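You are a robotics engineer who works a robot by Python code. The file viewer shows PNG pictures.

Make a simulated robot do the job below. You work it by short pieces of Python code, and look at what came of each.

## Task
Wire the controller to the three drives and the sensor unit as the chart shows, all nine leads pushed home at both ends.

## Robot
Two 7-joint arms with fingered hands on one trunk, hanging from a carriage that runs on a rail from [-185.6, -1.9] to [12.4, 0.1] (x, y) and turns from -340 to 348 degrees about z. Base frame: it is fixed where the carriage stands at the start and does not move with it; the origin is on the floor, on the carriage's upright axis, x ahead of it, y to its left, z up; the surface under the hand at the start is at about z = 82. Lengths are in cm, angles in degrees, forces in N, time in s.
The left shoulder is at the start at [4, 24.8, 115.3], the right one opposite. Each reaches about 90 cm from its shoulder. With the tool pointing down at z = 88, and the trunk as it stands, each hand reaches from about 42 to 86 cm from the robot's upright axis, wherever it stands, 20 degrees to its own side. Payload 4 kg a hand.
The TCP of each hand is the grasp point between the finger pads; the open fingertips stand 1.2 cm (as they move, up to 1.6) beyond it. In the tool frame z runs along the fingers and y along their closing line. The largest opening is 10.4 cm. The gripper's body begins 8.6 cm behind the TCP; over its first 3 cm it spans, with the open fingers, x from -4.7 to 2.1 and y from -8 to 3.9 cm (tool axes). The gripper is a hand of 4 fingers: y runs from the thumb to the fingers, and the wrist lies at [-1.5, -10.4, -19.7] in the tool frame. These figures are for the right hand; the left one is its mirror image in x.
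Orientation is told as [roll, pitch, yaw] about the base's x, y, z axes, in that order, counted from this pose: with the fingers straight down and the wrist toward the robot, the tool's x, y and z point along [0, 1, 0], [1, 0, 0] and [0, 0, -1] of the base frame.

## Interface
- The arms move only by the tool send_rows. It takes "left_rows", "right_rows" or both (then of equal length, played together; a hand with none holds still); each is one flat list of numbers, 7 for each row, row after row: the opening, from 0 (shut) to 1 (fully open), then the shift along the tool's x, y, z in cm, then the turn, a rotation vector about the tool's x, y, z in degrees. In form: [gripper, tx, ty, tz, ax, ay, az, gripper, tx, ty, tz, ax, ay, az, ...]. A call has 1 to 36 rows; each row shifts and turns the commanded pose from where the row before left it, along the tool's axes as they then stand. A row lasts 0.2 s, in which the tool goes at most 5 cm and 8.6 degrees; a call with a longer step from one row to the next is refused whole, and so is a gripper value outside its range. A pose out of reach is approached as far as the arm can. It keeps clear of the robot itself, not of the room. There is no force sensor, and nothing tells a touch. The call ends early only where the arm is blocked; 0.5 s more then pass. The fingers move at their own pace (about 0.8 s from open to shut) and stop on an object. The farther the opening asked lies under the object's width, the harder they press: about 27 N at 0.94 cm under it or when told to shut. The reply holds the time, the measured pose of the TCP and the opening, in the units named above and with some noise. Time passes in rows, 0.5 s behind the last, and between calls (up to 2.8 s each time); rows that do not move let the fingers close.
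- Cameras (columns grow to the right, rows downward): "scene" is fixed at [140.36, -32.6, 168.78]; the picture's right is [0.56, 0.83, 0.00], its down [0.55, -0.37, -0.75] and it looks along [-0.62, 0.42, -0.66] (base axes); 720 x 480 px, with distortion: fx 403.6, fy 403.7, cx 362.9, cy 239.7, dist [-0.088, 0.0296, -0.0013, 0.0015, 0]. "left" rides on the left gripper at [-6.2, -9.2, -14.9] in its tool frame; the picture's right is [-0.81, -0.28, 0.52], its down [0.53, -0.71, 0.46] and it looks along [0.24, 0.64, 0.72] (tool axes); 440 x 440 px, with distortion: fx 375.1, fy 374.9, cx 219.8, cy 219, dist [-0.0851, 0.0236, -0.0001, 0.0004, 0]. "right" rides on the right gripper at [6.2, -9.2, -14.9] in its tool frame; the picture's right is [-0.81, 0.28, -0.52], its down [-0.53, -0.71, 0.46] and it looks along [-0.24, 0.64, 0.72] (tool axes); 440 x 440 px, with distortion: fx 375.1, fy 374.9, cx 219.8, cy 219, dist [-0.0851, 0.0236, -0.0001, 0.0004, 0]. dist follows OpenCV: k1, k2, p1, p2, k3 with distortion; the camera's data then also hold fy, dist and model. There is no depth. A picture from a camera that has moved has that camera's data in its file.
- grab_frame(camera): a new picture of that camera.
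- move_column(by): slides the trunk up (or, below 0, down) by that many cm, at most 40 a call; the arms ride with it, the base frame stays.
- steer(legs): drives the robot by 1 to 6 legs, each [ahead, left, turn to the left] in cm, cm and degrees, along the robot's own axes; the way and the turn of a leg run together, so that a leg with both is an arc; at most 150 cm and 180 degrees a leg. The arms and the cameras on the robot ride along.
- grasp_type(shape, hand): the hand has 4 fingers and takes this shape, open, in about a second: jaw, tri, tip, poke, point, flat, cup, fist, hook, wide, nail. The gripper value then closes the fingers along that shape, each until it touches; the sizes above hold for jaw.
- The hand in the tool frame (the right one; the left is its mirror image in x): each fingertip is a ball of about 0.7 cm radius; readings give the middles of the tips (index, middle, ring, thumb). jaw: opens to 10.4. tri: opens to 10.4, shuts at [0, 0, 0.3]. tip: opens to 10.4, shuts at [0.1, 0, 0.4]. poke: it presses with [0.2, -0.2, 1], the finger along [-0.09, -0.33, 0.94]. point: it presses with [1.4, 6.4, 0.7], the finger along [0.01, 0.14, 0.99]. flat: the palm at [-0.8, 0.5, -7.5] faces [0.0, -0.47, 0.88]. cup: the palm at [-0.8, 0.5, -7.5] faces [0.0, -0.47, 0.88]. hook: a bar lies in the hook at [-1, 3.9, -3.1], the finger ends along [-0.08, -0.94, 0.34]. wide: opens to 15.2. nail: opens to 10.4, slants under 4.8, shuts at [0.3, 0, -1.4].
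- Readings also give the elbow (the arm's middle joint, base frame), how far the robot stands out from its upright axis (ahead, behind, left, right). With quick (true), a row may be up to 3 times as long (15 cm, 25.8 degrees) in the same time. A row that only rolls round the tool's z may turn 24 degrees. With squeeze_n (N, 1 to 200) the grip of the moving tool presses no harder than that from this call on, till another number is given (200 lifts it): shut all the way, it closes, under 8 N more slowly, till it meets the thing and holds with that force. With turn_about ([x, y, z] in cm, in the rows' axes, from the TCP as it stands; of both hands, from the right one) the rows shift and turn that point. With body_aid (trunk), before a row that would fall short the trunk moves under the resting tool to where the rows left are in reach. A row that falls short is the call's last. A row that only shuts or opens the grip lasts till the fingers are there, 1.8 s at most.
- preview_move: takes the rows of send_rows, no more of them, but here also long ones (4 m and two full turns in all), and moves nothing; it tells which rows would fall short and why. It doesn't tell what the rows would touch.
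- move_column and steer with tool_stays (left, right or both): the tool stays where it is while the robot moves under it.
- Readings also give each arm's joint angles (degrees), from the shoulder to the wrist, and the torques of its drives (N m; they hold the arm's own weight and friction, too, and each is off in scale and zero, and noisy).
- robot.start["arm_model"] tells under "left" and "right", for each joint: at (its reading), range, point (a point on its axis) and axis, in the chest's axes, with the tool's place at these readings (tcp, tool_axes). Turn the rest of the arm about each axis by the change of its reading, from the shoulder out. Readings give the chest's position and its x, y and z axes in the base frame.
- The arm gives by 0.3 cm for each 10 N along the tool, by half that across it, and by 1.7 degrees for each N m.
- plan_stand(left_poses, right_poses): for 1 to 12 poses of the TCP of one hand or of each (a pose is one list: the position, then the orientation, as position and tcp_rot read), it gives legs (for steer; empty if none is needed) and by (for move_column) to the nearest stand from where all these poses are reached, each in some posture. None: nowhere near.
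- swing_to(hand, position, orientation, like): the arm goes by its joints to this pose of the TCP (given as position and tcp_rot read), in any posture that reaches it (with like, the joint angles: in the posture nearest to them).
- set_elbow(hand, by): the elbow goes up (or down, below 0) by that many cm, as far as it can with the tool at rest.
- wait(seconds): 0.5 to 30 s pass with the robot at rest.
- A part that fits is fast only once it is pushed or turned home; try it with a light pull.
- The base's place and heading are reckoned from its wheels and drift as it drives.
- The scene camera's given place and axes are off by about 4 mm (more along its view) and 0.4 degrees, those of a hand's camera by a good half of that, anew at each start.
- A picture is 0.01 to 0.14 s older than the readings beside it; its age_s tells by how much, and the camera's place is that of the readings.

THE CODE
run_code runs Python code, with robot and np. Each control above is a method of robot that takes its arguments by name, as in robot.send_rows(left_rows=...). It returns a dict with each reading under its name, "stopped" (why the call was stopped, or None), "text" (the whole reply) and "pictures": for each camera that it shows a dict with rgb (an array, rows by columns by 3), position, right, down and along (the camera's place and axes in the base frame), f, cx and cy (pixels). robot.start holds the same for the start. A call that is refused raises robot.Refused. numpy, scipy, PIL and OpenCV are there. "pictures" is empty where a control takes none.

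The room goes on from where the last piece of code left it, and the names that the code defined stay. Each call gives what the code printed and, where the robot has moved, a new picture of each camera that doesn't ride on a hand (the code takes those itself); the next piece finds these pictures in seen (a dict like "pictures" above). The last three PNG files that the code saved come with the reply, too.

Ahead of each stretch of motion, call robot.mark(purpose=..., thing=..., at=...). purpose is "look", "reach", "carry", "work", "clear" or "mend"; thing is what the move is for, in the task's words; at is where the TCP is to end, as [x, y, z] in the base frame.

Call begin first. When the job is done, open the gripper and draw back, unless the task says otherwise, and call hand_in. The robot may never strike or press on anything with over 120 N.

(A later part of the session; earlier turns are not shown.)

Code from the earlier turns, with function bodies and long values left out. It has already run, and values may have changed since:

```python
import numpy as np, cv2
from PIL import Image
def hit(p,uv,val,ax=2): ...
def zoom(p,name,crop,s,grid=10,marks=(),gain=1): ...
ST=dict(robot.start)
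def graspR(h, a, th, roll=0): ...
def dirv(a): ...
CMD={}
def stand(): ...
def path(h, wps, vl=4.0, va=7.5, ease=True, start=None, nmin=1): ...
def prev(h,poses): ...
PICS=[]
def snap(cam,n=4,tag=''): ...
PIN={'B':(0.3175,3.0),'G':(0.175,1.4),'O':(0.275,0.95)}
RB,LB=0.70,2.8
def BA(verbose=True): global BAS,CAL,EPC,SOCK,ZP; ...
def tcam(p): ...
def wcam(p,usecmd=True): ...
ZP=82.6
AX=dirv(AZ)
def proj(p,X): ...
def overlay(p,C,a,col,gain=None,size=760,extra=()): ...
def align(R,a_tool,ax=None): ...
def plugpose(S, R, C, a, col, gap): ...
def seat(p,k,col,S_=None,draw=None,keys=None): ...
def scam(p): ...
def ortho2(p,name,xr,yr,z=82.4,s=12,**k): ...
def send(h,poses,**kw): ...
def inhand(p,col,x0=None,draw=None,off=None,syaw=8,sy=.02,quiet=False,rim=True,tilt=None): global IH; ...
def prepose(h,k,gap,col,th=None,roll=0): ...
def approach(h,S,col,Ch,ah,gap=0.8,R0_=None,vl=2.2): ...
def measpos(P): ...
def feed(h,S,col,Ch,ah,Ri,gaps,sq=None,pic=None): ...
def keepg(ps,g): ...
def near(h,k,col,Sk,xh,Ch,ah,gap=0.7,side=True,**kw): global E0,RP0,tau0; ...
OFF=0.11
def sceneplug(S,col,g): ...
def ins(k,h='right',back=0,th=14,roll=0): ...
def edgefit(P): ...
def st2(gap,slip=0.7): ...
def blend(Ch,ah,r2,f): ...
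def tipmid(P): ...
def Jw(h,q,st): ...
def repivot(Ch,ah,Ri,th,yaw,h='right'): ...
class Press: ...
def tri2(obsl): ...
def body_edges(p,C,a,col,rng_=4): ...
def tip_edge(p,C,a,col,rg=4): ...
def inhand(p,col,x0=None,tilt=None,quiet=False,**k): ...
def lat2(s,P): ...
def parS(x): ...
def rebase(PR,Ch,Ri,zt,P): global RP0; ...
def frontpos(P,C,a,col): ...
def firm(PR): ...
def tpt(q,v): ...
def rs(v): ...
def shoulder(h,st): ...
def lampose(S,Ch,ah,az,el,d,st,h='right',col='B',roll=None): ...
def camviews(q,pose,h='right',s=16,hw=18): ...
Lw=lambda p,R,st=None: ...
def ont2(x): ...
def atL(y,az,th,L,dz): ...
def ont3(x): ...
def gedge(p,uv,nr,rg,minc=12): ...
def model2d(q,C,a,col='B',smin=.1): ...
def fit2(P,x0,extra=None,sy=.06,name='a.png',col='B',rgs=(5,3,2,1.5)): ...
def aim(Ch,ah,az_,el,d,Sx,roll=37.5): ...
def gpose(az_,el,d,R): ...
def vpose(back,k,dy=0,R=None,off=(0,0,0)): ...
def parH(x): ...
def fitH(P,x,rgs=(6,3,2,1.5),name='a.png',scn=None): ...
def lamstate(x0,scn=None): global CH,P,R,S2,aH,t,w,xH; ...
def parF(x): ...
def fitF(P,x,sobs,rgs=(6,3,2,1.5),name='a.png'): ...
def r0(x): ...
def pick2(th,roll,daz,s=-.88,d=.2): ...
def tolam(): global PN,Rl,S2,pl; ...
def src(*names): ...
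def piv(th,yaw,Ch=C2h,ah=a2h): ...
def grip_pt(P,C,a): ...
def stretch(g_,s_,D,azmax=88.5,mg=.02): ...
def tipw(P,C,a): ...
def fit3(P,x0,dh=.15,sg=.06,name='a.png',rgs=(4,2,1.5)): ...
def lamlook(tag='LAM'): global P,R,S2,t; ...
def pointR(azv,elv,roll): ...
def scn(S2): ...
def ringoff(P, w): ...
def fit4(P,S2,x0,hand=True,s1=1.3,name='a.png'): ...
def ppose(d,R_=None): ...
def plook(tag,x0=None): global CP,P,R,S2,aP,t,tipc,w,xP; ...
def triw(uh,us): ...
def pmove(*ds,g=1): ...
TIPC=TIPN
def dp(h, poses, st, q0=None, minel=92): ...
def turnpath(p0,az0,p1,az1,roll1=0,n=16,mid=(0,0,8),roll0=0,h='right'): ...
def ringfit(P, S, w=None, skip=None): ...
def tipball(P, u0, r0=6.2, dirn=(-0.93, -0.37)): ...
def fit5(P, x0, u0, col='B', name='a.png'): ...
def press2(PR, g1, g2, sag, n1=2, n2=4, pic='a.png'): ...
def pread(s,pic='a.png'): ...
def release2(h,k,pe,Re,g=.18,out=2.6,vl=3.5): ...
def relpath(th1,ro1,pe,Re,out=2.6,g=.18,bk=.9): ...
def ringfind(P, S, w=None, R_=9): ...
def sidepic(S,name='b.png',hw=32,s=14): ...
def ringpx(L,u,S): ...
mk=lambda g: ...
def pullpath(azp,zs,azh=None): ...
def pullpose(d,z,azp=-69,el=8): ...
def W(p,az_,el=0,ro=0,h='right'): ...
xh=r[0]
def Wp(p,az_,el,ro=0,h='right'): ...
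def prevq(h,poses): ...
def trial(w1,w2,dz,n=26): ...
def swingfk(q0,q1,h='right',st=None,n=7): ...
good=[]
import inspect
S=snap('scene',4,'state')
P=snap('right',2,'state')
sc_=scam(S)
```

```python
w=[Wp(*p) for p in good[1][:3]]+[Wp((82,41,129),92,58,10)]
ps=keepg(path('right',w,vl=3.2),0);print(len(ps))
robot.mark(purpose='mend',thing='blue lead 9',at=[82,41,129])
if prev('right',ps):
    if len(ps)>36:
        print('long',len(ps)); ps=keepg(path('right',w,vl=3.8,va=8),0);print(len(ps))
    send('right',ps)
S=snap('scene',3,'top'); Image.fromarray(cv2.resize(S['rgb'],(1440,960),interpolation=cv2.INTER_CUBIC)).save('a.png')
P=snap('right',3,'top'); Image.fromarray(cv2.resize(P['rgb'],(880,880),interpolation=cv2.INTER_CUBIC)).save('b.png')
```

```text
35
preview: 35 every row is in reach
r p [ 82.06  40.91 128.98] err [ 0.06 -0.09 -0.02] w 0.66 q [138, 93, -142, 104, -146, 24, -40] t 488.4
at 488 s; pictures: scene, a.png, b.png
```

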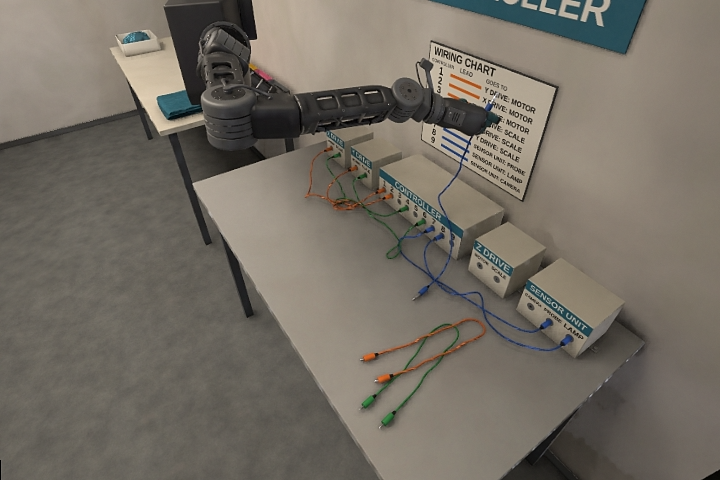

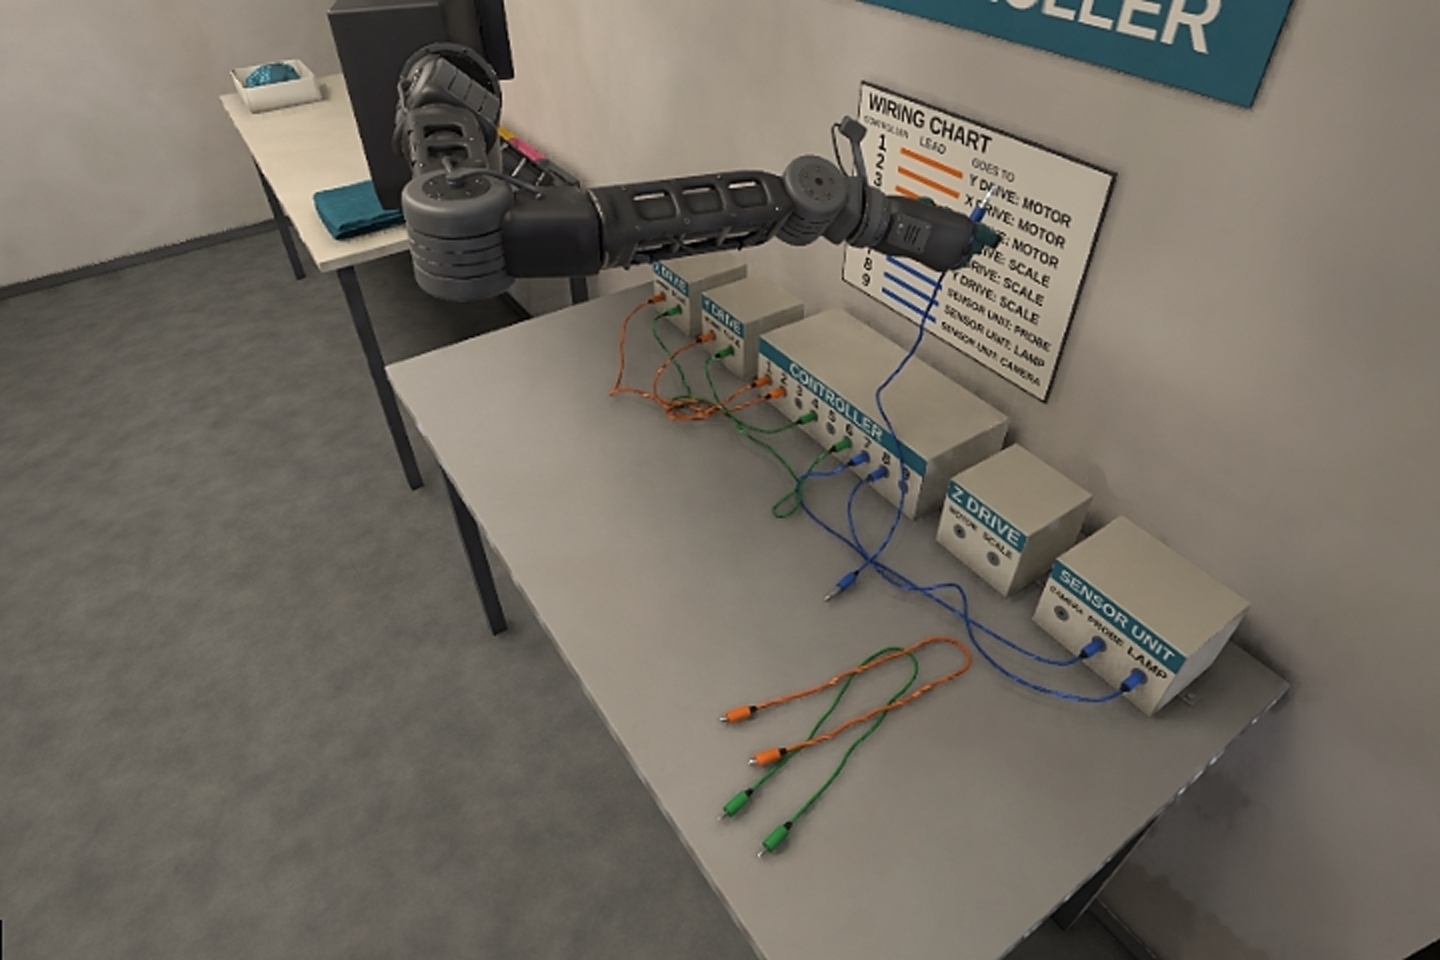

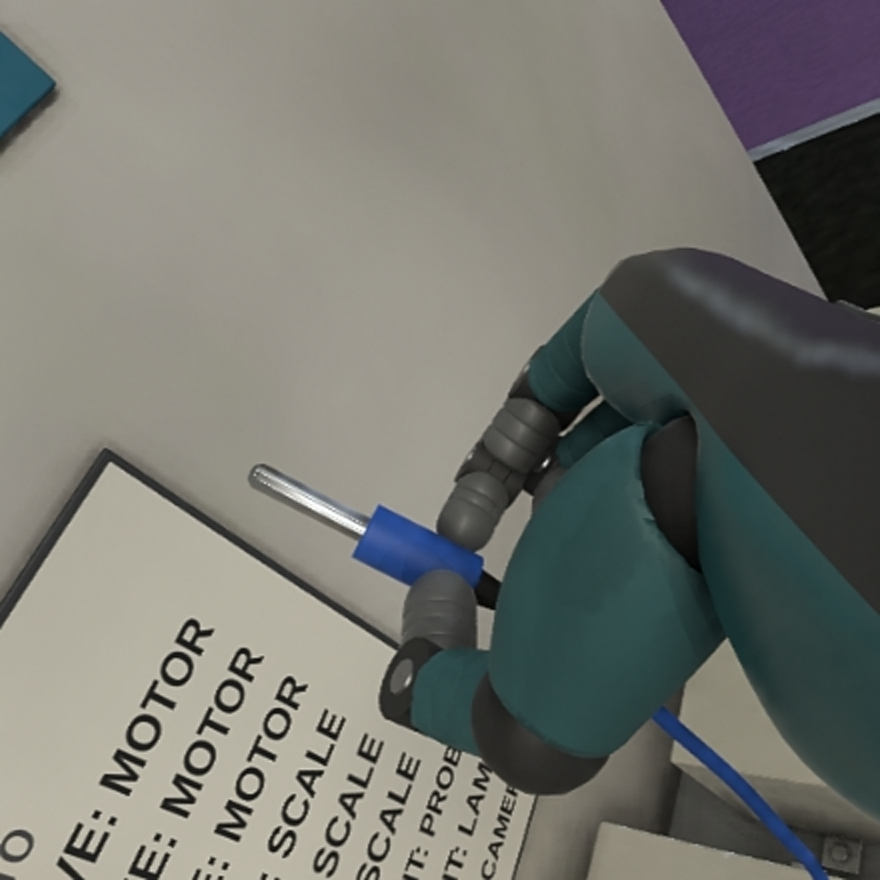

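```python
xh,Ch,ah=inhand(P,'B',np.array([.55,-.09,-.85,16,0,0,0])[:len(xh)])
x5,C5_,a5=fit5(P,xh,(131,238),name='b.png')
X=sceneplug(S,'B',[85,21])
ortho2(S,'a.png',(55,125),(-10,45),z=82.5,s=14)
pe,Re=prepose('right','C9',3.5,'B',14,roll=10);print(pe)
for w in ([Wp((79,24,116),92,58,10),Wp((76,10,103),90,45,10),Wp((76,14,94),90,15,10),(pe+[0,-4,1.5],Re,0),(pe,Re,0)],
          [Wp((79,26,114),92,55,10),Wp((75,15,101),90,35,10),Wp((76,19,93),90,8,10),(pe+[0,-4,1.5],Re,0),(pe,Re,0)]):
    ps=keepg(path('right',w,vl=3.6),0);prev('right',ps+[(pe+AX*7,Re,0)])
```

```text
(raw face 2.8 rim 1) inhand [ 0.9  -0.06 -0.57 10.63  1.99 -0.2   0.74] face 2.8 sd 0.2 n 61 rim 1 tip 1 mad 0.13 alts [(np.float64(2.8), np.float64(0.61))] pin [5.22 0.1  0.24] sep 2.39 d 0.75
fit5 [ 0.95 -0.15 -0.75 14.97  4.33] +- [0.51 0.31] cost 52.1 ball [130.51 238.39] 6.86 20
scene [85.08 26.12 82.56]
[79.83 31.58 85.91]
preview: 24 every row is in reach
preview: 21 every row is in reach
at 488 s; pictures: scene, b.png, a.png
```

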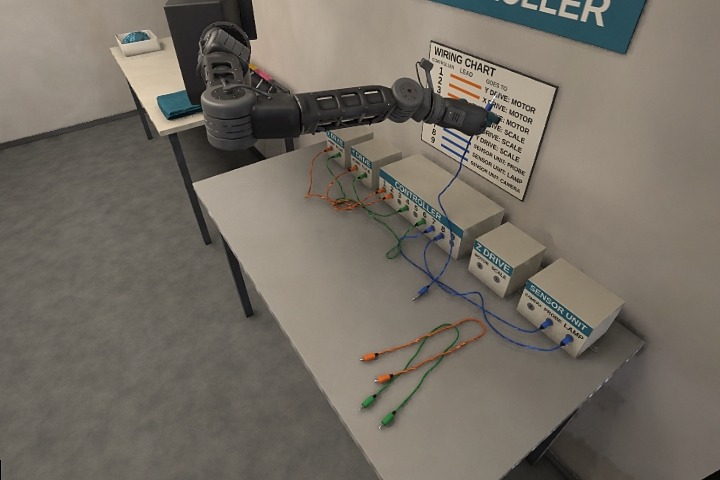

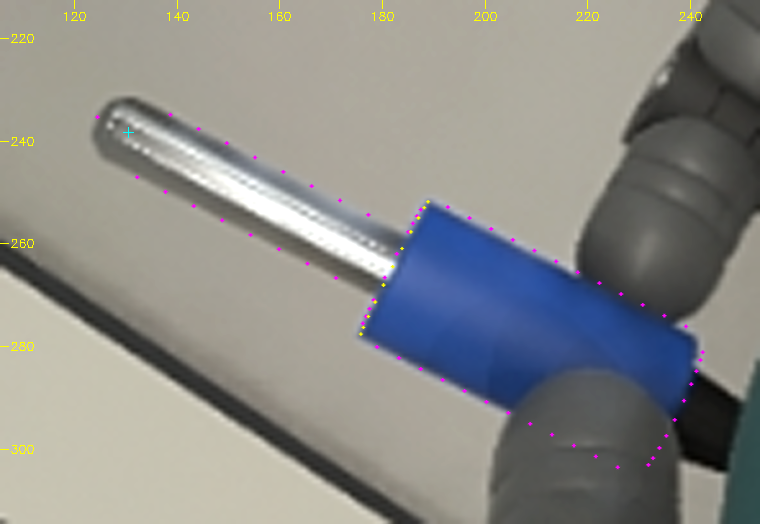

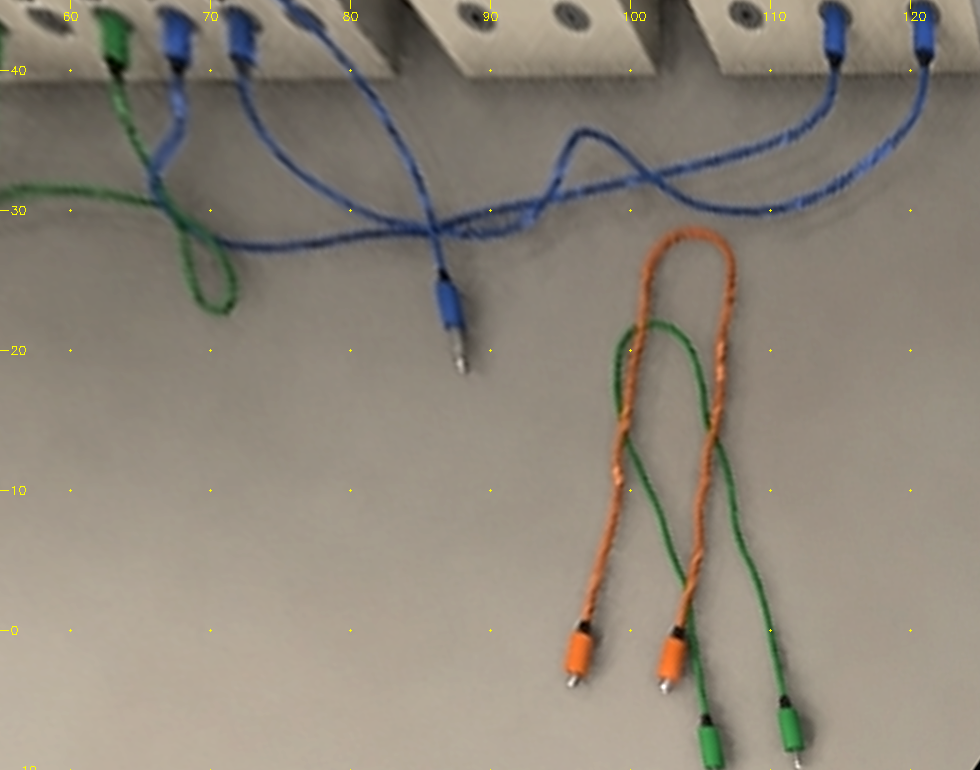

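```python
print(stand(),ST['trunk travel left (down, up)'],ST['chest position'],ST['stands out'])
print(robot.start['arm_model']['right'])
for p in PICS[-75:]:
    if p['cam']=='right' and p['tag'] in('over plug','lift'): print(p['tag'],p['stand'],np.round(p['tcp'][0],1),np.round(np.degrees(np.arctan2(p['tcp'][1][1,0],p['tcp'][1][0,0]))),np.round(p['q']))
```

```text
(12.05, 0.13, np.float64(69.82352915601648), 138.09) [-50.2, 26.1] [12.05, 0.13, 138.09] [63.8, 15.3, 58.8, 63.7]
{'at': [101.1, 34.51, -63.56, 90.49, -111.39, 100.47, -130.96], 'range': [[-66.0, 170.0], [-23.0, 147.0], [-147.0, 147.0], [2.0, 144.0], [-164.0, 164.0], [-115.0, 115.0], [-172.0, 172.0]], 'point': [[4.0, -17.65, 0.0], [4.0, -24.83, 0.0], [11.87, -30.34, 1.55], [31.5, -40.94, 6.79], [38.56, -34.31, 13.29], [48.25, -16.56, 26.04], [51.56, -16.56, 21.65]], 'axis': [[0.0, -1.0, 0.0], [0.1924, 0.0, -0.9813], [0.8086, -0.5666, 0.1586], [-0.4199, -0.3669, 0.8301], [0.4052, 0.7426, 0.5332], [-0.6031, 0.6555, -0.4546], [0.6021, 0.0002, -0.7984]], 'slides': [False, False, False, False, False, False, False], 'tcp': [58.7, -15.06, 6.32], 'tool_axes': [[-0.0002, 1.0, 0.0001], [1.0, 0.0002, 0.0003], [0.0003, 0.0001, -1.0]]}
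over plug (12.09, 0.08, np.float64(98.74267743577892), 107.68) [59.5 -5.3 84. ] -85.0 [  91.   40.   98.  130. -124.  -81.  114.]
lift (12.02, -0.01, np.float64(98.74267743577892), 107.8) [59.4 -5.2 84. ] -85.0 [  91.   40.   99.  131. -124.  -81.  114.]
over plug (11.99, 0.09, np.float64(69.8255052482652), 137.84) [57.6  1.8 84.3] -77.0 [-26.  66. -15. 100. -92.  81.  67.]
lift (12.08, 0.12, np.float64(69.82352915601648), 137.92) [57.6  1.8 83.9] -73.0 [-24.  65. -17. 100. -94.  83.  66.]
over plug (12.09, 0.06, np.float64(69.82352915601648), 138.08) [48.4 -0.2 84. ] -66.0 [  55.   75. -118.  113.  -86.   55.   77.]
lift (12.09, 0.06, np.float64(69.82352915601648), 138.08) [48.4 -0.2 84. ] -70.0 [  54.   76. -117.  113.  -83.   53.   78.]
over plug (12.08, 0.28, np.float64(69.82352915601648), 137.78) [28.4 -1.2 84.2] -67.0 [  36.   55. -109.  124. -114.   52.  119.]
lift (11.98, 0.06, np.float64(69.82352915601648), 137.98) [28.1 -1.1 84. ] -67.0 [  37.   54. -109.  123. -114.   51.  119.]
at 488 s; pictures: none, as the robot has not moved
```

```python
def camposes(roll=-20,th=14):
    pe,Re=prepose('right','CAM',3.5,'B',th,roll=roll);return pe,Re
def plan2(X,az,st,turn,roll0=0,roll1=-20,mid=(0,-4,8)):
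    R0=graspR('right',dirv(az),14,roll0);p0=np.array([X[0],X[1],ZP])-.6*dirv(az)-R0@TIPC
    pe,Re=camposes(roll1);az1=90.55 if turn>0 else -269.45
    ps=[(p0+[0,0,3],R0),(p0,R0)]+turnpath(p0+[0,0,3],az,pe,az1,roll1,n=12,mid=mid,roll0=roll0)+[(pe+AX*7.2,Re)]
    import io,contextlib
    with contextlib.redirect_stdout(io.StringIO()): return dp('right',ps,st,minel=90)
res=[]
for hd in (75,85,95,105):
    for z in (108,115,122,130):
        for turn in (1,-1):
            for r0 in (0,10):
                r=plan2((87,23),-80,(12.1,.1,hd,z),turn,r0)
                if r is not None: res.append((round(r[1]),hd,z,turn,r0,round(r[0][:,8].min()),np.round(r[0][1,:7]).tolist(),np.round(r[0][-1,:7]).tolist()))
for r in sorted(res)[:14]: print(r)
```

```text
(39, 105, 115, 1, 10, 18, [134.0, 69.0, 116.0, 55.0, 15.0, 81.0, 8.0], [116.0, 72.0, 129.0, 45.0, -47.0, -4.0, -89.0])
(42, 95, 108, 1, 10, 15, [123.0, 51.0, 121.0, 59.0, 24.0, 88.0, 7.0], [126.0, 58.0, 132.0, 50.0, -51.0, 3.0, -94.0])
(43, 95, 115, 1, 10, 25, [-33.0, 107.0, -37.0, 54.0, -23.0, 83.0, 29.0], [16.0, 89.0, -50.0, 44.0, -132.0, 28.0, -84.0])
(45, 105, 108, 1, 10, 24, [-11.0, 115.0, -79.0, 60.0, -5.0, 84.0, 17.0], [45.0, 108.0, -92.0, 52.0, -116.0, 23.0, -85.0])
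(48, 105, 115, 1, 0, 16, [150.0, 84.0, 123.0, 36.0, -8.0, 99.0, 16.0], [116.0, 72.0, 129.0, 45.0, -47.0, -4.0, -89.0])
(56, 85, 108, 1, 10, 16, [-46.0, 120.0, -18.0, 54.0, -22.0, 90.0, 33.0], [45.0, 75.0, -38.0, 43.0, -148.0, 44.0, -108.0])
(57, 95, 108, 1, 0, 11, [122.0, 62.0, 135.0, 43.0, 11.0, 102.0, 12.0], [126.0, 58.0, 132.0, 50.0, -51.0, 3.0, -94.0])
(57, 105, 108, 1, 0, 12, [-23.0, 107.0, -73.0, 44.0, 0.0, 101.0, 12.0], [45.0, 108.0, -92.0, 52.0, -116.0, 23.0, -85.0])
(58, 105, 122, 1, 10, 15, [147.0, 84.0, 126.0, 45.0, -9.0, 79.0, 19.0], [44.0, 59.0, 125.0, 31.0, -50.0, -18.0, -11.0])
(62, 95, 122, 1, 10, 18, [-12.0, 84.0, -23.0, 45.0, -61.0, 91.0, 39.0], [16.0, 74.0, -32.0, 29.0, -144.0, 25.0, -93.0])
(63, 85, 115, 1, 10, 5, [94.0, 37.0, 125.0, 48.0, 48.0, 92.0, 5.0], [50.0, 40.0, 57.0, 35.0, 143.0, 34.0, -151.0])
(65, 95, 115, 1, 0, 11, [89.0, 59.0, 136.0, 34.0, 39.0, 103.0, 6.0], [80.0, 48.0, 116.0, 44.0, -67.0, -17.0, -20.0])
(73, 75, 108, 1, 10, 7, [102.0, 29.0, 132.0, 42.0, 37.0, 98.0, 13.0], [90.0, 33.0, 124.0, 25.0, 38.0, 20.0, -141.0])
(90, 85, 108, 1, 0, 5, [102.0, 48.0, 137.0, 35.0, 29.0, 108.0, 11.0], [108.0, 44.0, 138.0, 43.0, 5.0, 7.0, -136.0])
at 488 s; pictures: none, as the robot has not moved
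```

```python
h='right';k='C9';col='B'
pe,Re=prepose('right','C9',3.5,'B',14,roll=10)
w=[Wp((79,24,116),92,58,10),Wp((76,11,103),90,45,10),Wp((76,14,94),90,15,10),(pe+[0,-4,1.5],Re,0),(pe,Re,0)]
ps=keepg(path('right',w,vl=3.4),0)
robot.mark(purpose='carry',thing='blue lead 9 to controller socket 9',at=pe.tolist())
if prev('right',ps): send('right',ps)
S=snap('scene',3,'pre C9'); ortho2(S,'c.png',(55,125),(-10,45),z=82.5,s=14)
PL_=P=snap(h,4,'look C9');xh,Ch,ah=inhand(P,col,xh);Hm,sd,n=ringfind(P,SOCK[k]+[0,-.2,.08]);print(Hm-SOCK[k],sd,n)
Image.fromarray(np.hstack([cv2.resize(P['rgb'],(532,532)),cv2.resize(overlay(tcam(P),Ch,ah,col),(760,532))])).save('a.png')
```

```text
preview: 23 every row is in reach
r p [79.88 31.65 85.55] err [ 0.05  0.07 -0.36] w 0.67 q [73, 62, -122, 76, -132, 38, -54] t 493.5
(raw face 3.0 rim 1) inhand [ 0.91 -0.05 -0.65 10.77  1.38 -0.45  0.71] face 3.0 sd 0.2 n 48 rim 1 tip 1 mad 0.11 alts [(np.float64(3.0), np.float64(0.62))] pin [5.24 0.05 0.17] sep 2.27 d 0.59
[-0.23 -0.09  0.12] [0.01 0.01 0.04] 48
at 494 s; pictures: scene, c.png, a.png
```

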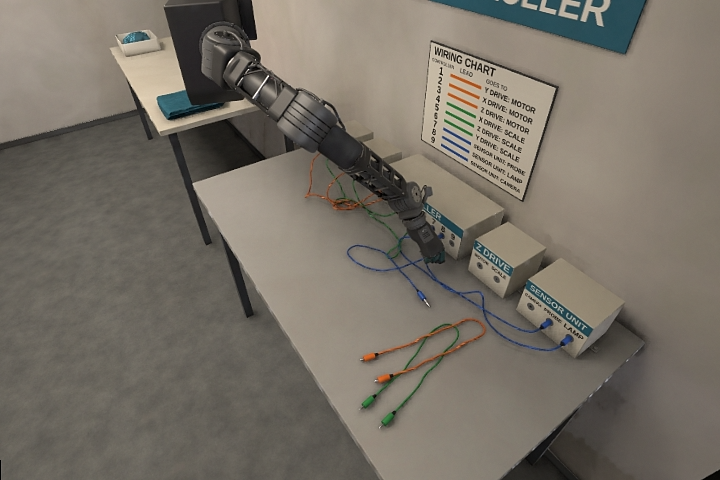

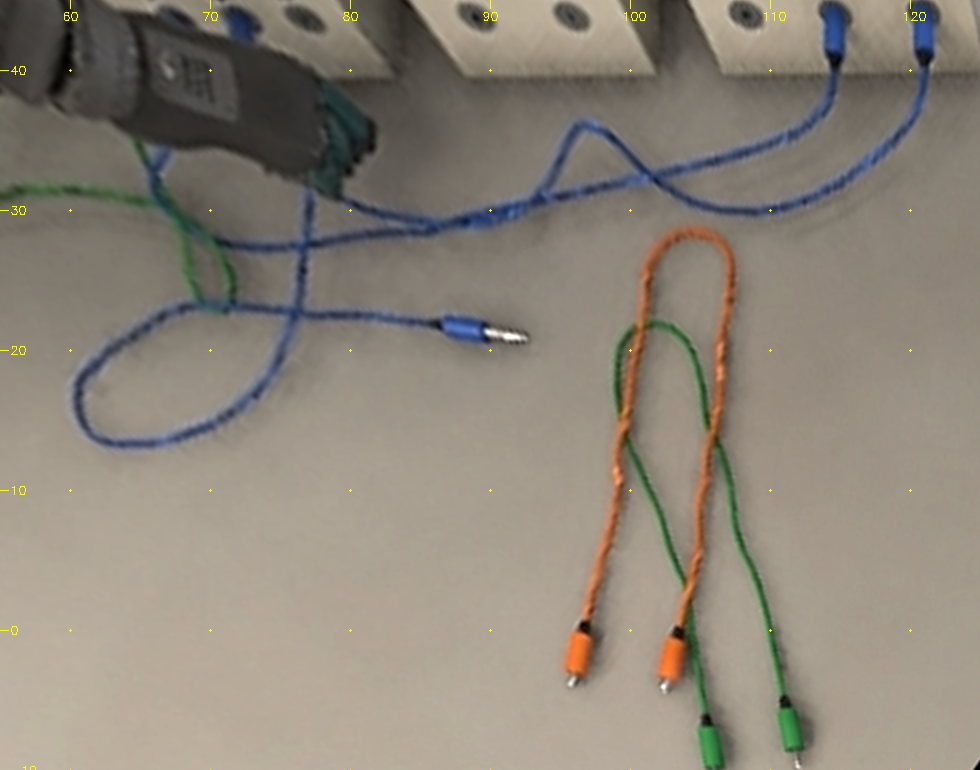

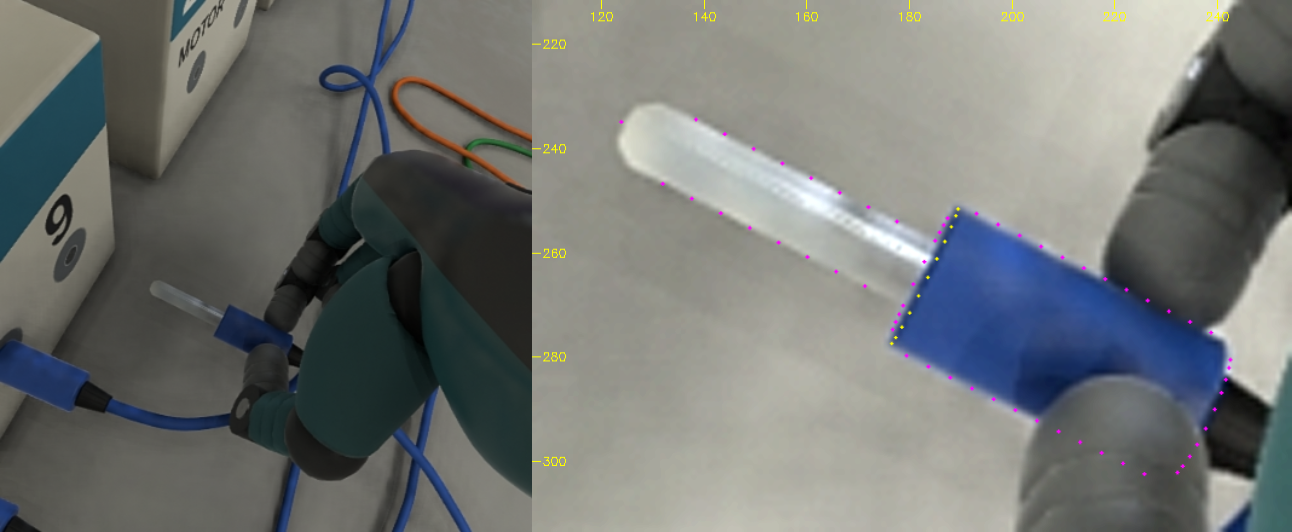

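```python
PL_=P=snap(h,16,'look C9')
a=zoom(P,None,(168,243,202,285),18,gain=1.8,grid=5)
Pt=[p for p in PICS if p['tag']=='top' and p['cam']=='right'][-1]
b=zoom(Pt,None,(168,243,202,285),18,gain=1.3,grid=5)
Image.fromarray(np.hstack([a,b])).save('a.png')
xh,Ch,ah=inhand(P,col,xh);print(IH.keys())
x5,C5_,a5=fit5(P,xh,(131,238),name=None)
print('tips',P['tips'][[0,3]],OFF,PIN)
PLs=snap('left',6,'side');u=proj(wcam(PLs),SOCK['C9']-3*AX);print(u);u=u.astype(int);zoom(PLs,'b.png',(max(0,u[0]-50),u[1]-35,u[0]+50,u[1]+35),10,gain=1.6)
```

```text
(raw face 3.1 rim 1) inhand [ 0.91 -0.05 -0.65 10.67  1.34 -0.45  0.67] face 3.1 sd 0.2 n 48 rim 1 tip 1 mad 0.10 alts [(np.float64(3.1), np.float64(0.59))] pin [5.24 0.05 0.16] sep 2.27 d 0.59
dict_keys(['x', 'cost', 'n', 'face', 'sd', 'rim', 'tip', 'app', 'mad'])
fit5 [ 0.96 -0.11 -0.8  15.    3.34] +- [0.52 0.32] cost 32.4 ball [130.42 238.35] 6.93 21
tips [[ 0.38  0.96 -1.27]
 [ 0.37 -1.31 -1.44]] 0.11 {'B': (0.3175, 3.0), 'G': (0.175, 1.4), 'O': (0.275, 0.95)}
[328.23  48.47]
at 494 s; pictures: a.png, b.png
```

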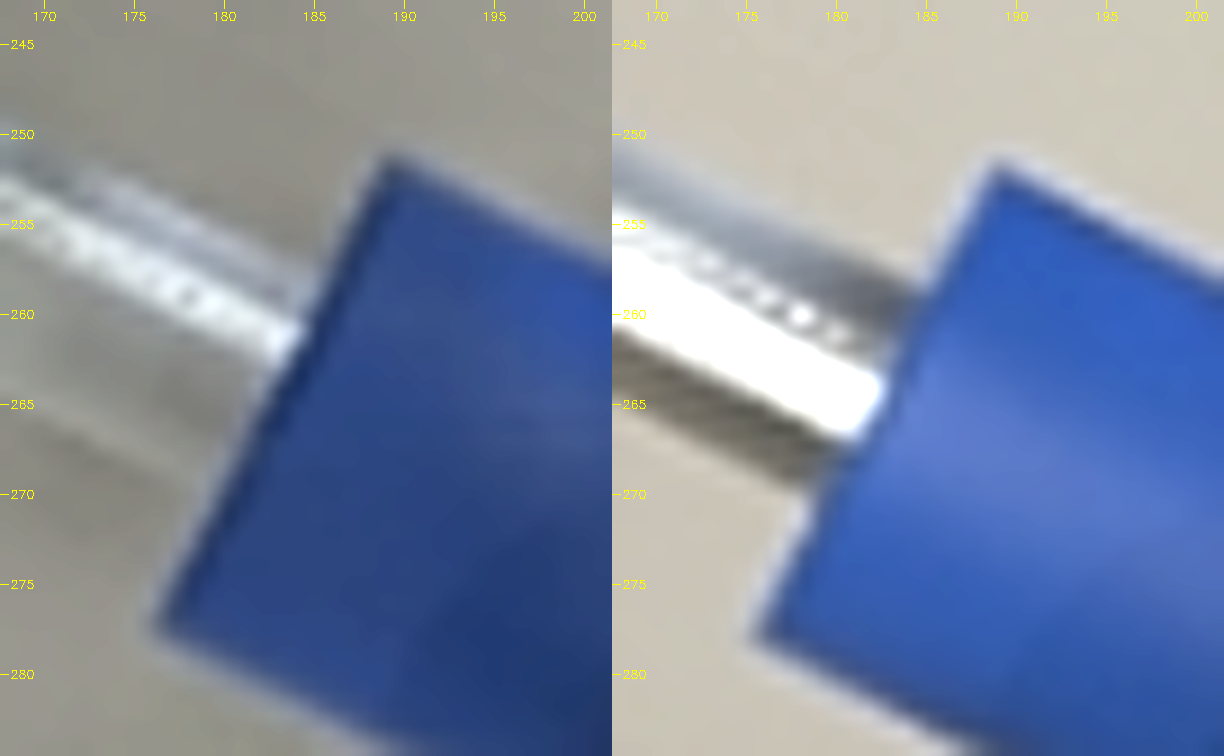

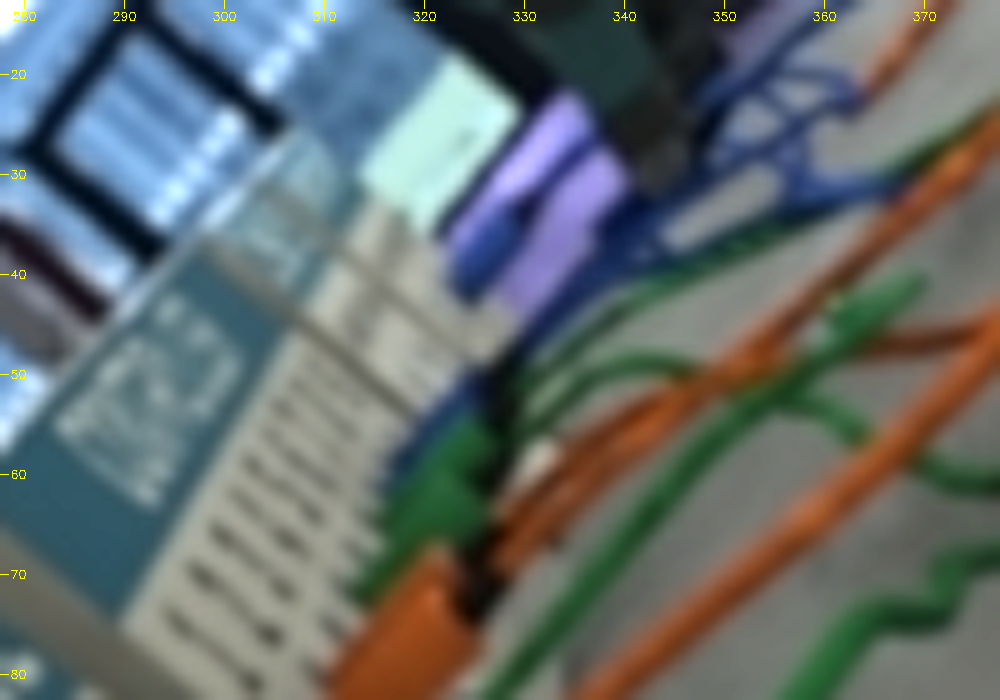

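```python
PL_=P=snap(h,6,'look C9');Hm,sd,n=ringfind(P,SOCK[k]+[0,-.2,.08]);print(Hm-SOCK[k],sd,n,'err',measpos(P)-P['cmd'][0])
Ch=(Ch+C5_)/2;ah=(ah+a5)/np.linalg.norm(ah+a5);print(Ch,ah)
Sk=Hm-(measpos(P)-P['cmd'][0])
robot.mark(purpose='carry',thing='blue lead 9 into controller socket 9',at=plugpose(Sk,align(CMD[h][1],ah),Ch,ah,col,0).tolist())
Ri,r2=near(h,k,col,Sk,xh,Ch,ah,side=False)
P=PICS[-1]
def tiphole(P,Ch,ah,col,H0):
    H,sd,n=ringfind(P,H0,R_=4);tip=measpos(P)+P['tcp'][1]@(Ch+ah*(LB/2+PIN[col][1]));d=tip-H
    print('hole now-before',H-H0,sd,n,'tip-hole',d-(d@AX)*AX,'gap',-d@AX,'| with former hole',(tip-H0)-((tip-H0)@AX)*AX);return H,tip
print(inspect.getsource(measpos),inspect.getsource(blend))
H2,tip=tiphole(P,Ch,ah,col,Hm)
x5,C5_,a5=fit5(P,r2[0],(131,238),name=None)
zoom(P,'b.png',(80,190,260,320),6,gain=1.6,grid=20,marks=[proj(wcam(P),H2),proj(wcam(P),H2-.7*AX),proj(wcam(P),H2-2*AX),proj(wcam(P),tip)]);
```

```text
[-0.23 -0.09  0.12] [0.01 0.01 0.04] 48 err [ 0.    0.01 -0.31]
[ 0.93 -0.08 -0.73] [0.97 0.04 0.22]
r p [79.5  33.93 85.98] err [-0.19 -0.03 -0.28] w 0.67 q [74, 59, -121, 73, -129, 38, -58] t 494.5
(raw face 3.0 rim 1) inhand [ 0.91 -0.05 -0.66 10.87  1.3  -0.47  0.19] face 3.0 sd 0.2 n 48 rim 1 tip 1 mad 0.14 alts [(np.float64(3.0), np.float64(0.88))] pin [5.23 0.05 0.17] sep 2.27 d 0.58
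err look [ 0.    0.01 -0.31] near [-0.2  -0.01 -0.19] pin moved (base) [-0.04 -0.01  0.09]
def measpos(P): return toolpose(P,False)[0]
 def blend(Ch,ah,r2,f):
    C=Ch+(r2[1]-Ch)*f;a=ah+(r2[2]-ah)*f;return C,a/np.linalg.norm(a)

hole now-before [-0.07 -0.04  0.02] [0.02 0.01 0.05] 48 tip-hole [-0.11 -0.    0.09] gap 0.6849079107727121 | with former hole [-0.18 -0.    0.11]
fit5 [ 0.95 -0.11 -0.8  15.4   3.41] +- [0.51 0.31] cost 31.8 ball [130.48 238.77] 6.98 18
at 495 s; pictures: scene, a.png, b.png
```

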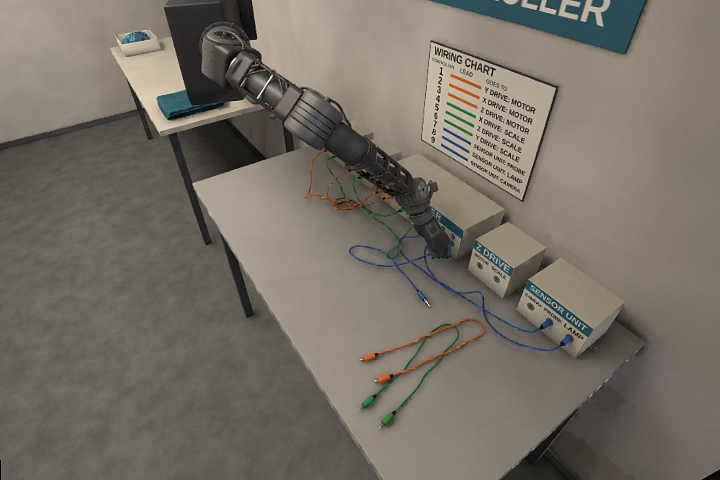

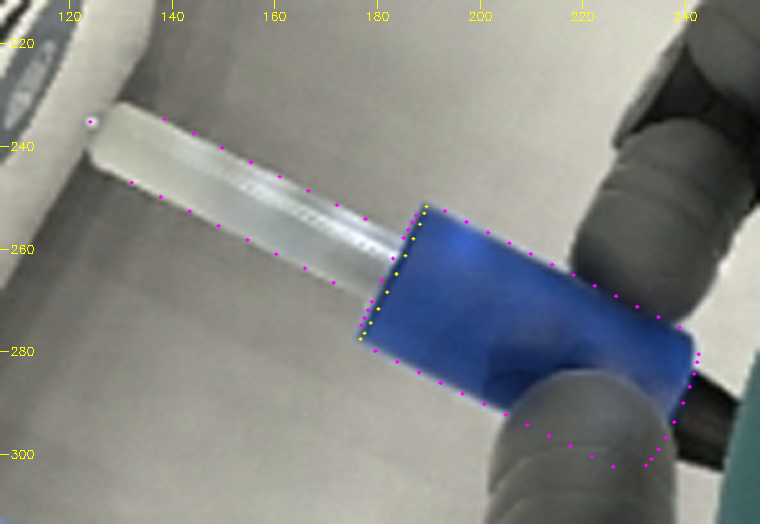

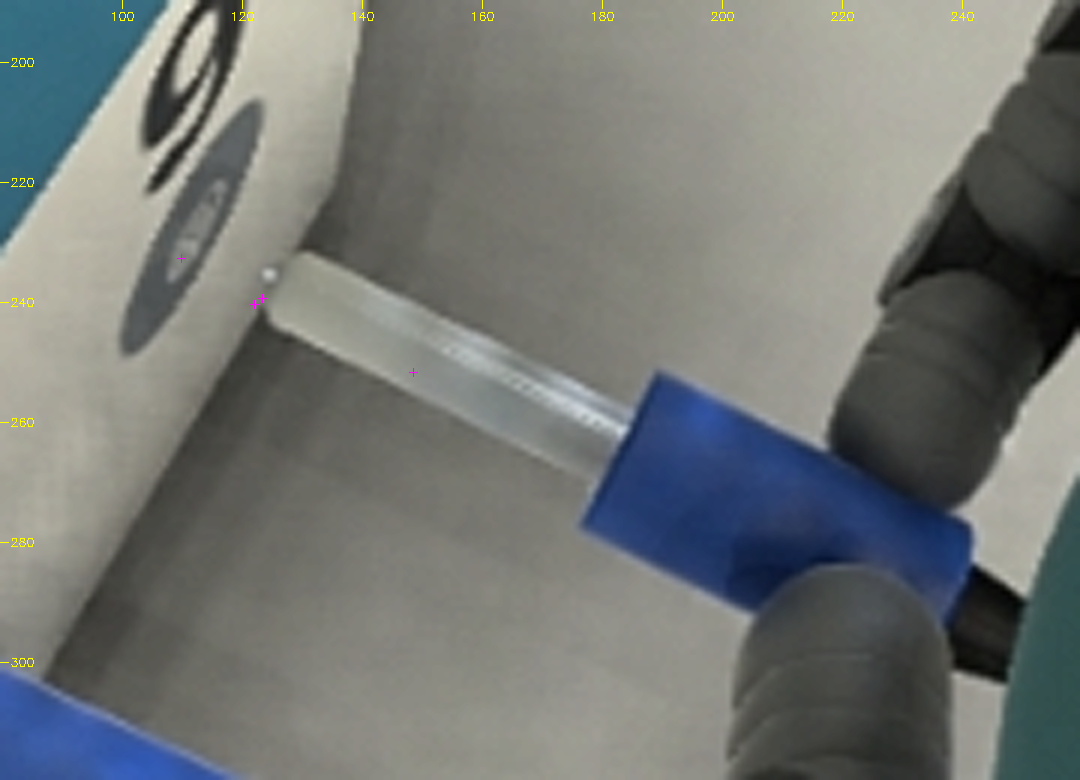

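```python
o0=np.array([.11,0,-.06])
robot.mark(purpose='work',thing='push blue lead 9 home in controller socket 9',at=plugpose(Sk,Ri,Ch,ah,col,-3).tolist())
d,F=feed(h,Sk+o0,col,Ch,ah,Ri,(.35,0,-.3,-.6,-1.0),pic='a.png');print(d,F)
zoom(PICS[-1],'b.png',(110,190,290,320),6,gain=1.6,grid=20);
```

```text
r p [79.9  35.46 85.99] err [ 0.11 -0.2  -0.21] w 0.67 q [73, 56, -120, 70, -127, 38, -60] t 496.1
force [-1.4 -2.3  2.9] cmd depth 1.00 lag -0.19 shift 0.00 -> depth 0.81 of 3.00
0.8136510740018517 -2.313349331943229
at 496 s; pictures: scene, a.png, b.png
```

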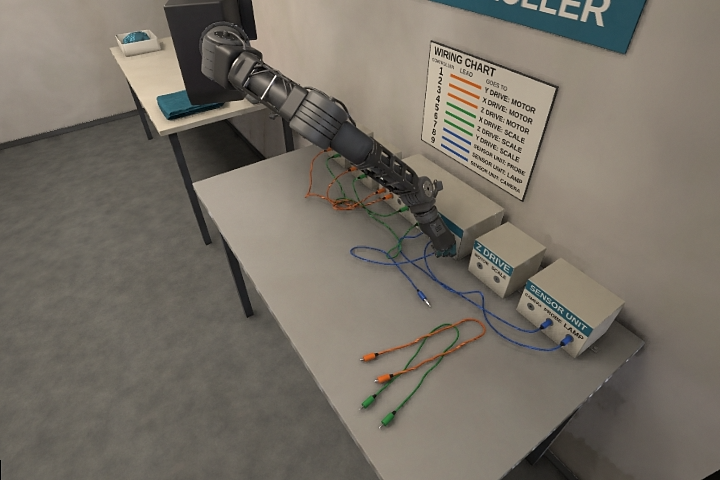

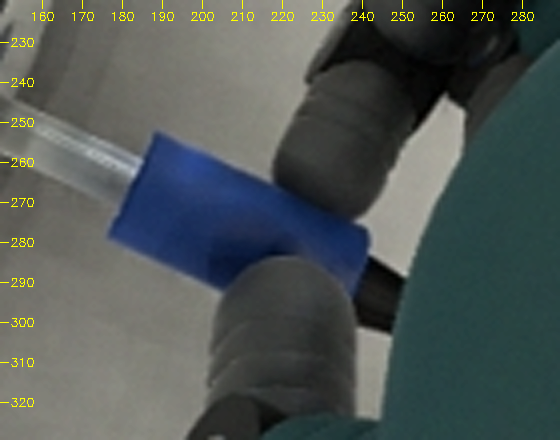

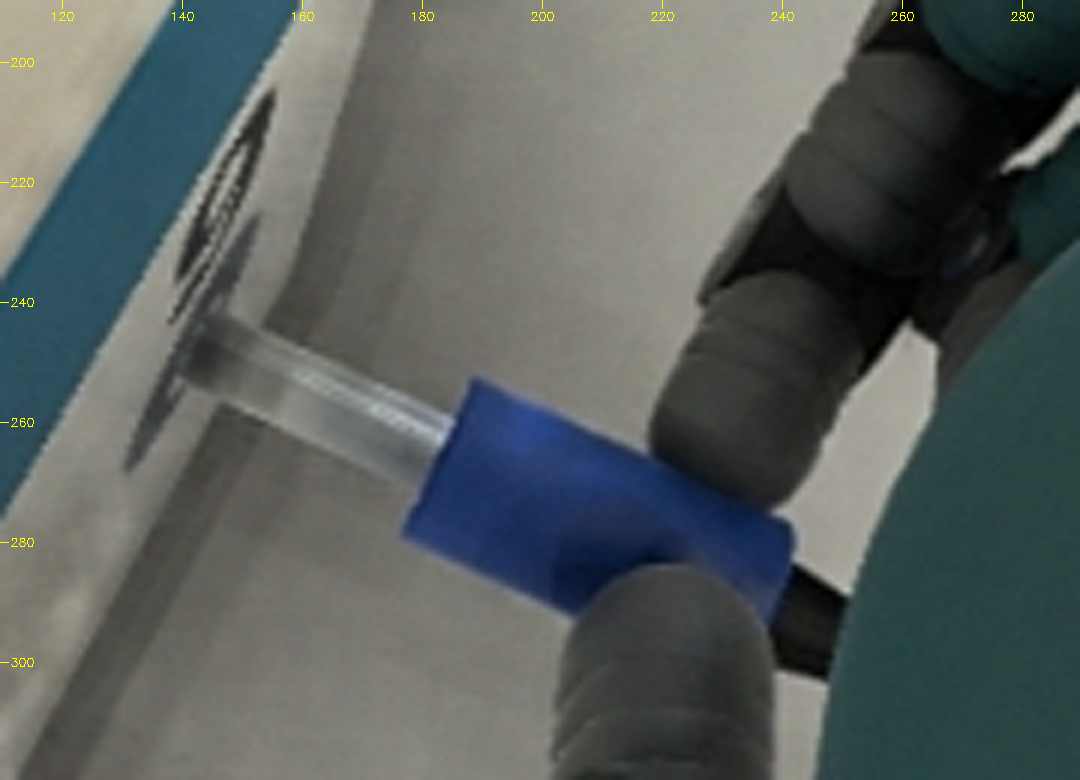

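```python
PR=Press(h,col,Sk,Ch,ah,Ri,PL_,-1.0,zt=.38);PR.o=o0;PR.e=PR.lat(PICS[-1]);print(PR.e)
try: print(sag)
except: pass
print(inhand(PICS[-1],col,xh)[0])
```

```text
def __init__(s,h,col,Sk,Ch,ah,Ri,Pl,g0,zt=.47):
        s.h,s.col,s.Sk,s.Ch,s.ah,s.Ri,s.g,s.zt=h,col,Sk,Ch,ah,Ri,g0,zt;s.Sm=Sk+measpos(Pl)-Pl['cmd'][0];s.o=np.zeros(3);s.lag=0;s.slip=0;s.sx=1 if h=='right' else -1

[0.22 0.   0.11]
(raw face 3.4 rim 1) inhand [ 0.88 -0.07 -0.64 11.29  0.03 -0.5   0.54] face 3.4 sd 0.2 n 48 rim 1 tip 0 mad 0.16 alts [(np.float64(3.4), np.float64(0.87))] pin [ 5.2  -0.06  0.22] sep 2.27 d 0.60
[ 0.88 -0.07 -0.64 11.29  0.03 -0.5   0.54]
at 496 s; pictures: none, as the robot has not moved
```

```python
press2(PR,-1.85,-3.9,np.array([-.08,0,.2]));print(PR.F)
```

```text
r p [79.68 37.83 85.82] err [ 0.18 -0.73 -0.48] w 0.6 q [73, 52, -119, 65, -123, 38, -63] t 497.8
force [ -1.9 -11.3  -0.7] cmd 3.90 lag -0.78 sh -0.37 -> depth 2.75 of 3.00 lateral [-0.01  0.    0.08] sep 2.13
-11.267648709878076
at 498 s; pictures: scene, a.png
```

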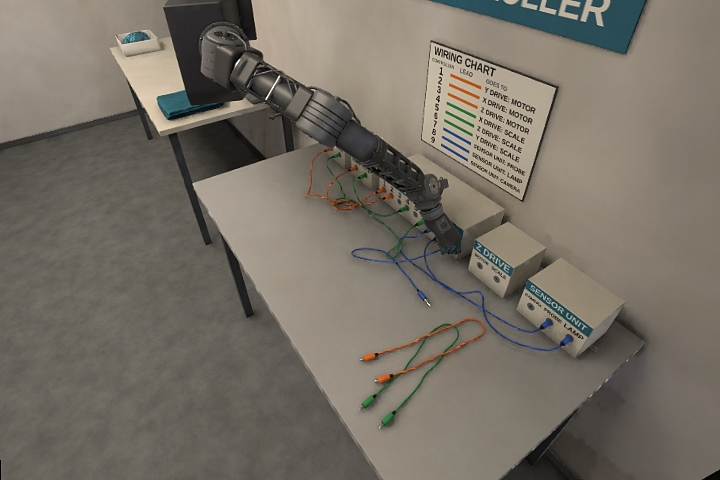

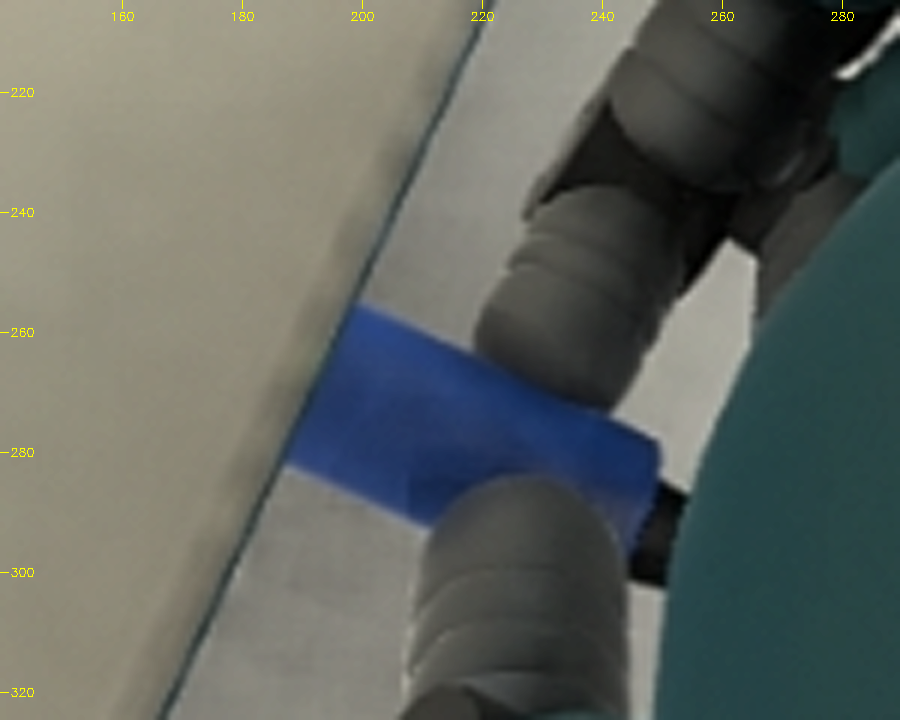

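```python
PR.go(PR.g-.5,np.array([-.03,0,.04]),n=2);print(PR.F)
```

```text
r p [79.7  38.04 85.86] err [ 0.23 -1.02 -0.48] w 0.59 q [73, 51, -119, 64, -123, 38, -63] t 498.6
force [ -1.4 -14.3  -1.3] cmd 4.40 lag -1.06 sh -0.40 -> depth 2.94 of 3.00 lateral [0.07 0.   0.14] sep 2.13
-14.328061146978431
at 499 s; pictures: scene, a.png
```

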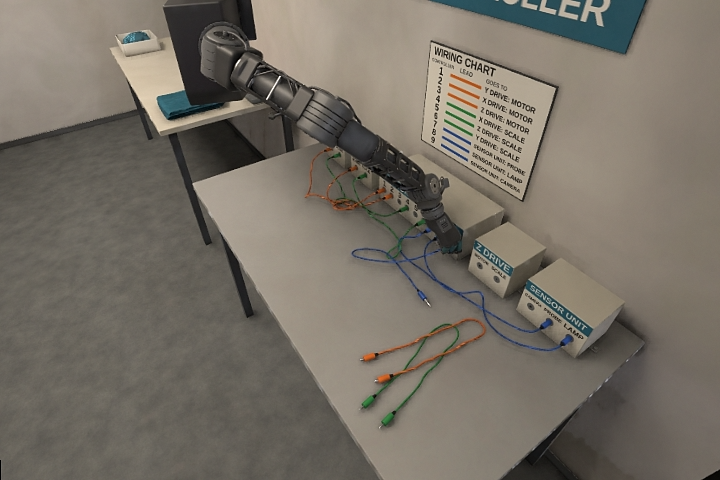

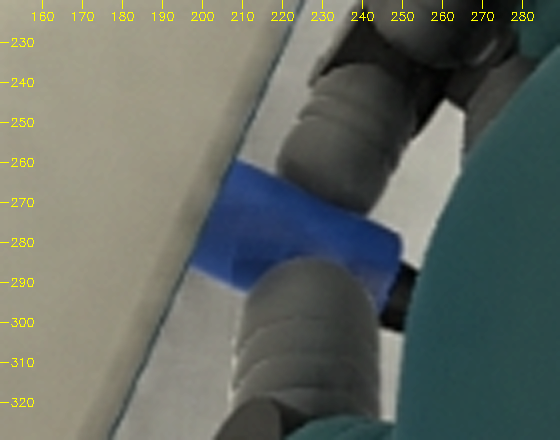

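```python
d0=PR.d;PR.go(PR.g-.35,np.array([-.06,0,-.02]),n=1);print(PR.F)
if PR.d-d0<.1:
    robot.mark(purpose='work',thing='light pull on blue lead 9 at controller socket 9',at=(CMD[h][0]-1.9*AX).tolist());PR.pull();print(PR.F)
```

```text
r p [79.7  38.07 85.87] err [ 0.29 -1.34 -0.45] w 0.6 q [73, 51, -119, 64, -122, 38, -64] t 499.1
force [ -3.1 -18.4   1. ] cmd 4.75 lag -1.35 sh -0.44 -> depth 2.96 of 3.00 lateral [0.05 0.   0.07] sep 2.13
-18.358613728586278
r p [79.57 37.82 85.8 ] err [ 0.    0.46 -0.02] w 0.55 q [72, 52, -119, 66, -124, 38, -62] t 499.9
force [ 1.3  4.1 -0.1] cmd 2.70 lag 0.47 sh -0.26 -> depth 2.92 of 3.00 lateral [-0.02  0.    0.02] sep 2.21
4.060777049493355
at 500 s; pictures: scene, a.png
```

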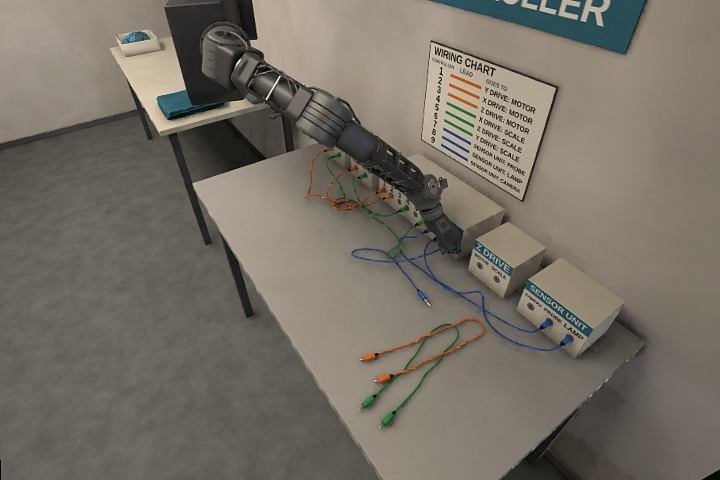

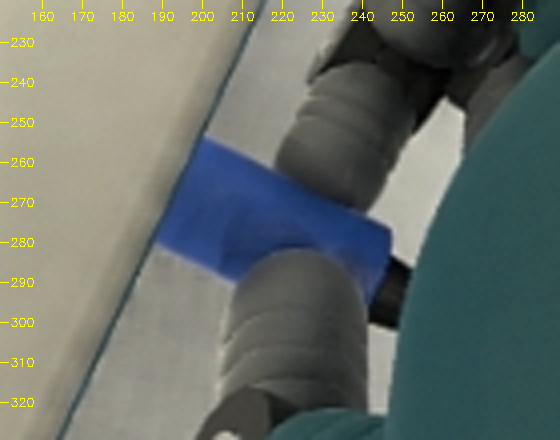

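```python
release2(h,k,CMD[h][0]+[0,-6,6],graspR(h,AX,20),g=.16)
P=snap(h,4,'after C9');seat(P,k,col,{k:H2},draw='b.png')
Image.fromarray(cv2.resize(P['rgb'],(880,880),interpolation=cv2.INTER_CUBIC)).save('a.png')
S2=snap('scene',3,'after C9'); ortho2(S2,'c.png',(55,125),(-10,45),z=82.5,s=14)
```

```text
preview: 7 every row is in reach
r p [79.6 31.2 91.8] err [ 0.03 -0.16 -0.02] w 1.74 q [77, 70, -121, 92, -154, 49, -38] t 502.0
seat C9 gap -0.14 [ 3.79  6.63  0.11 -0.03] n 44 mad 0.35 mean -0.26
at 502 s; pictures: scene, b.png, a.png, c.png
```

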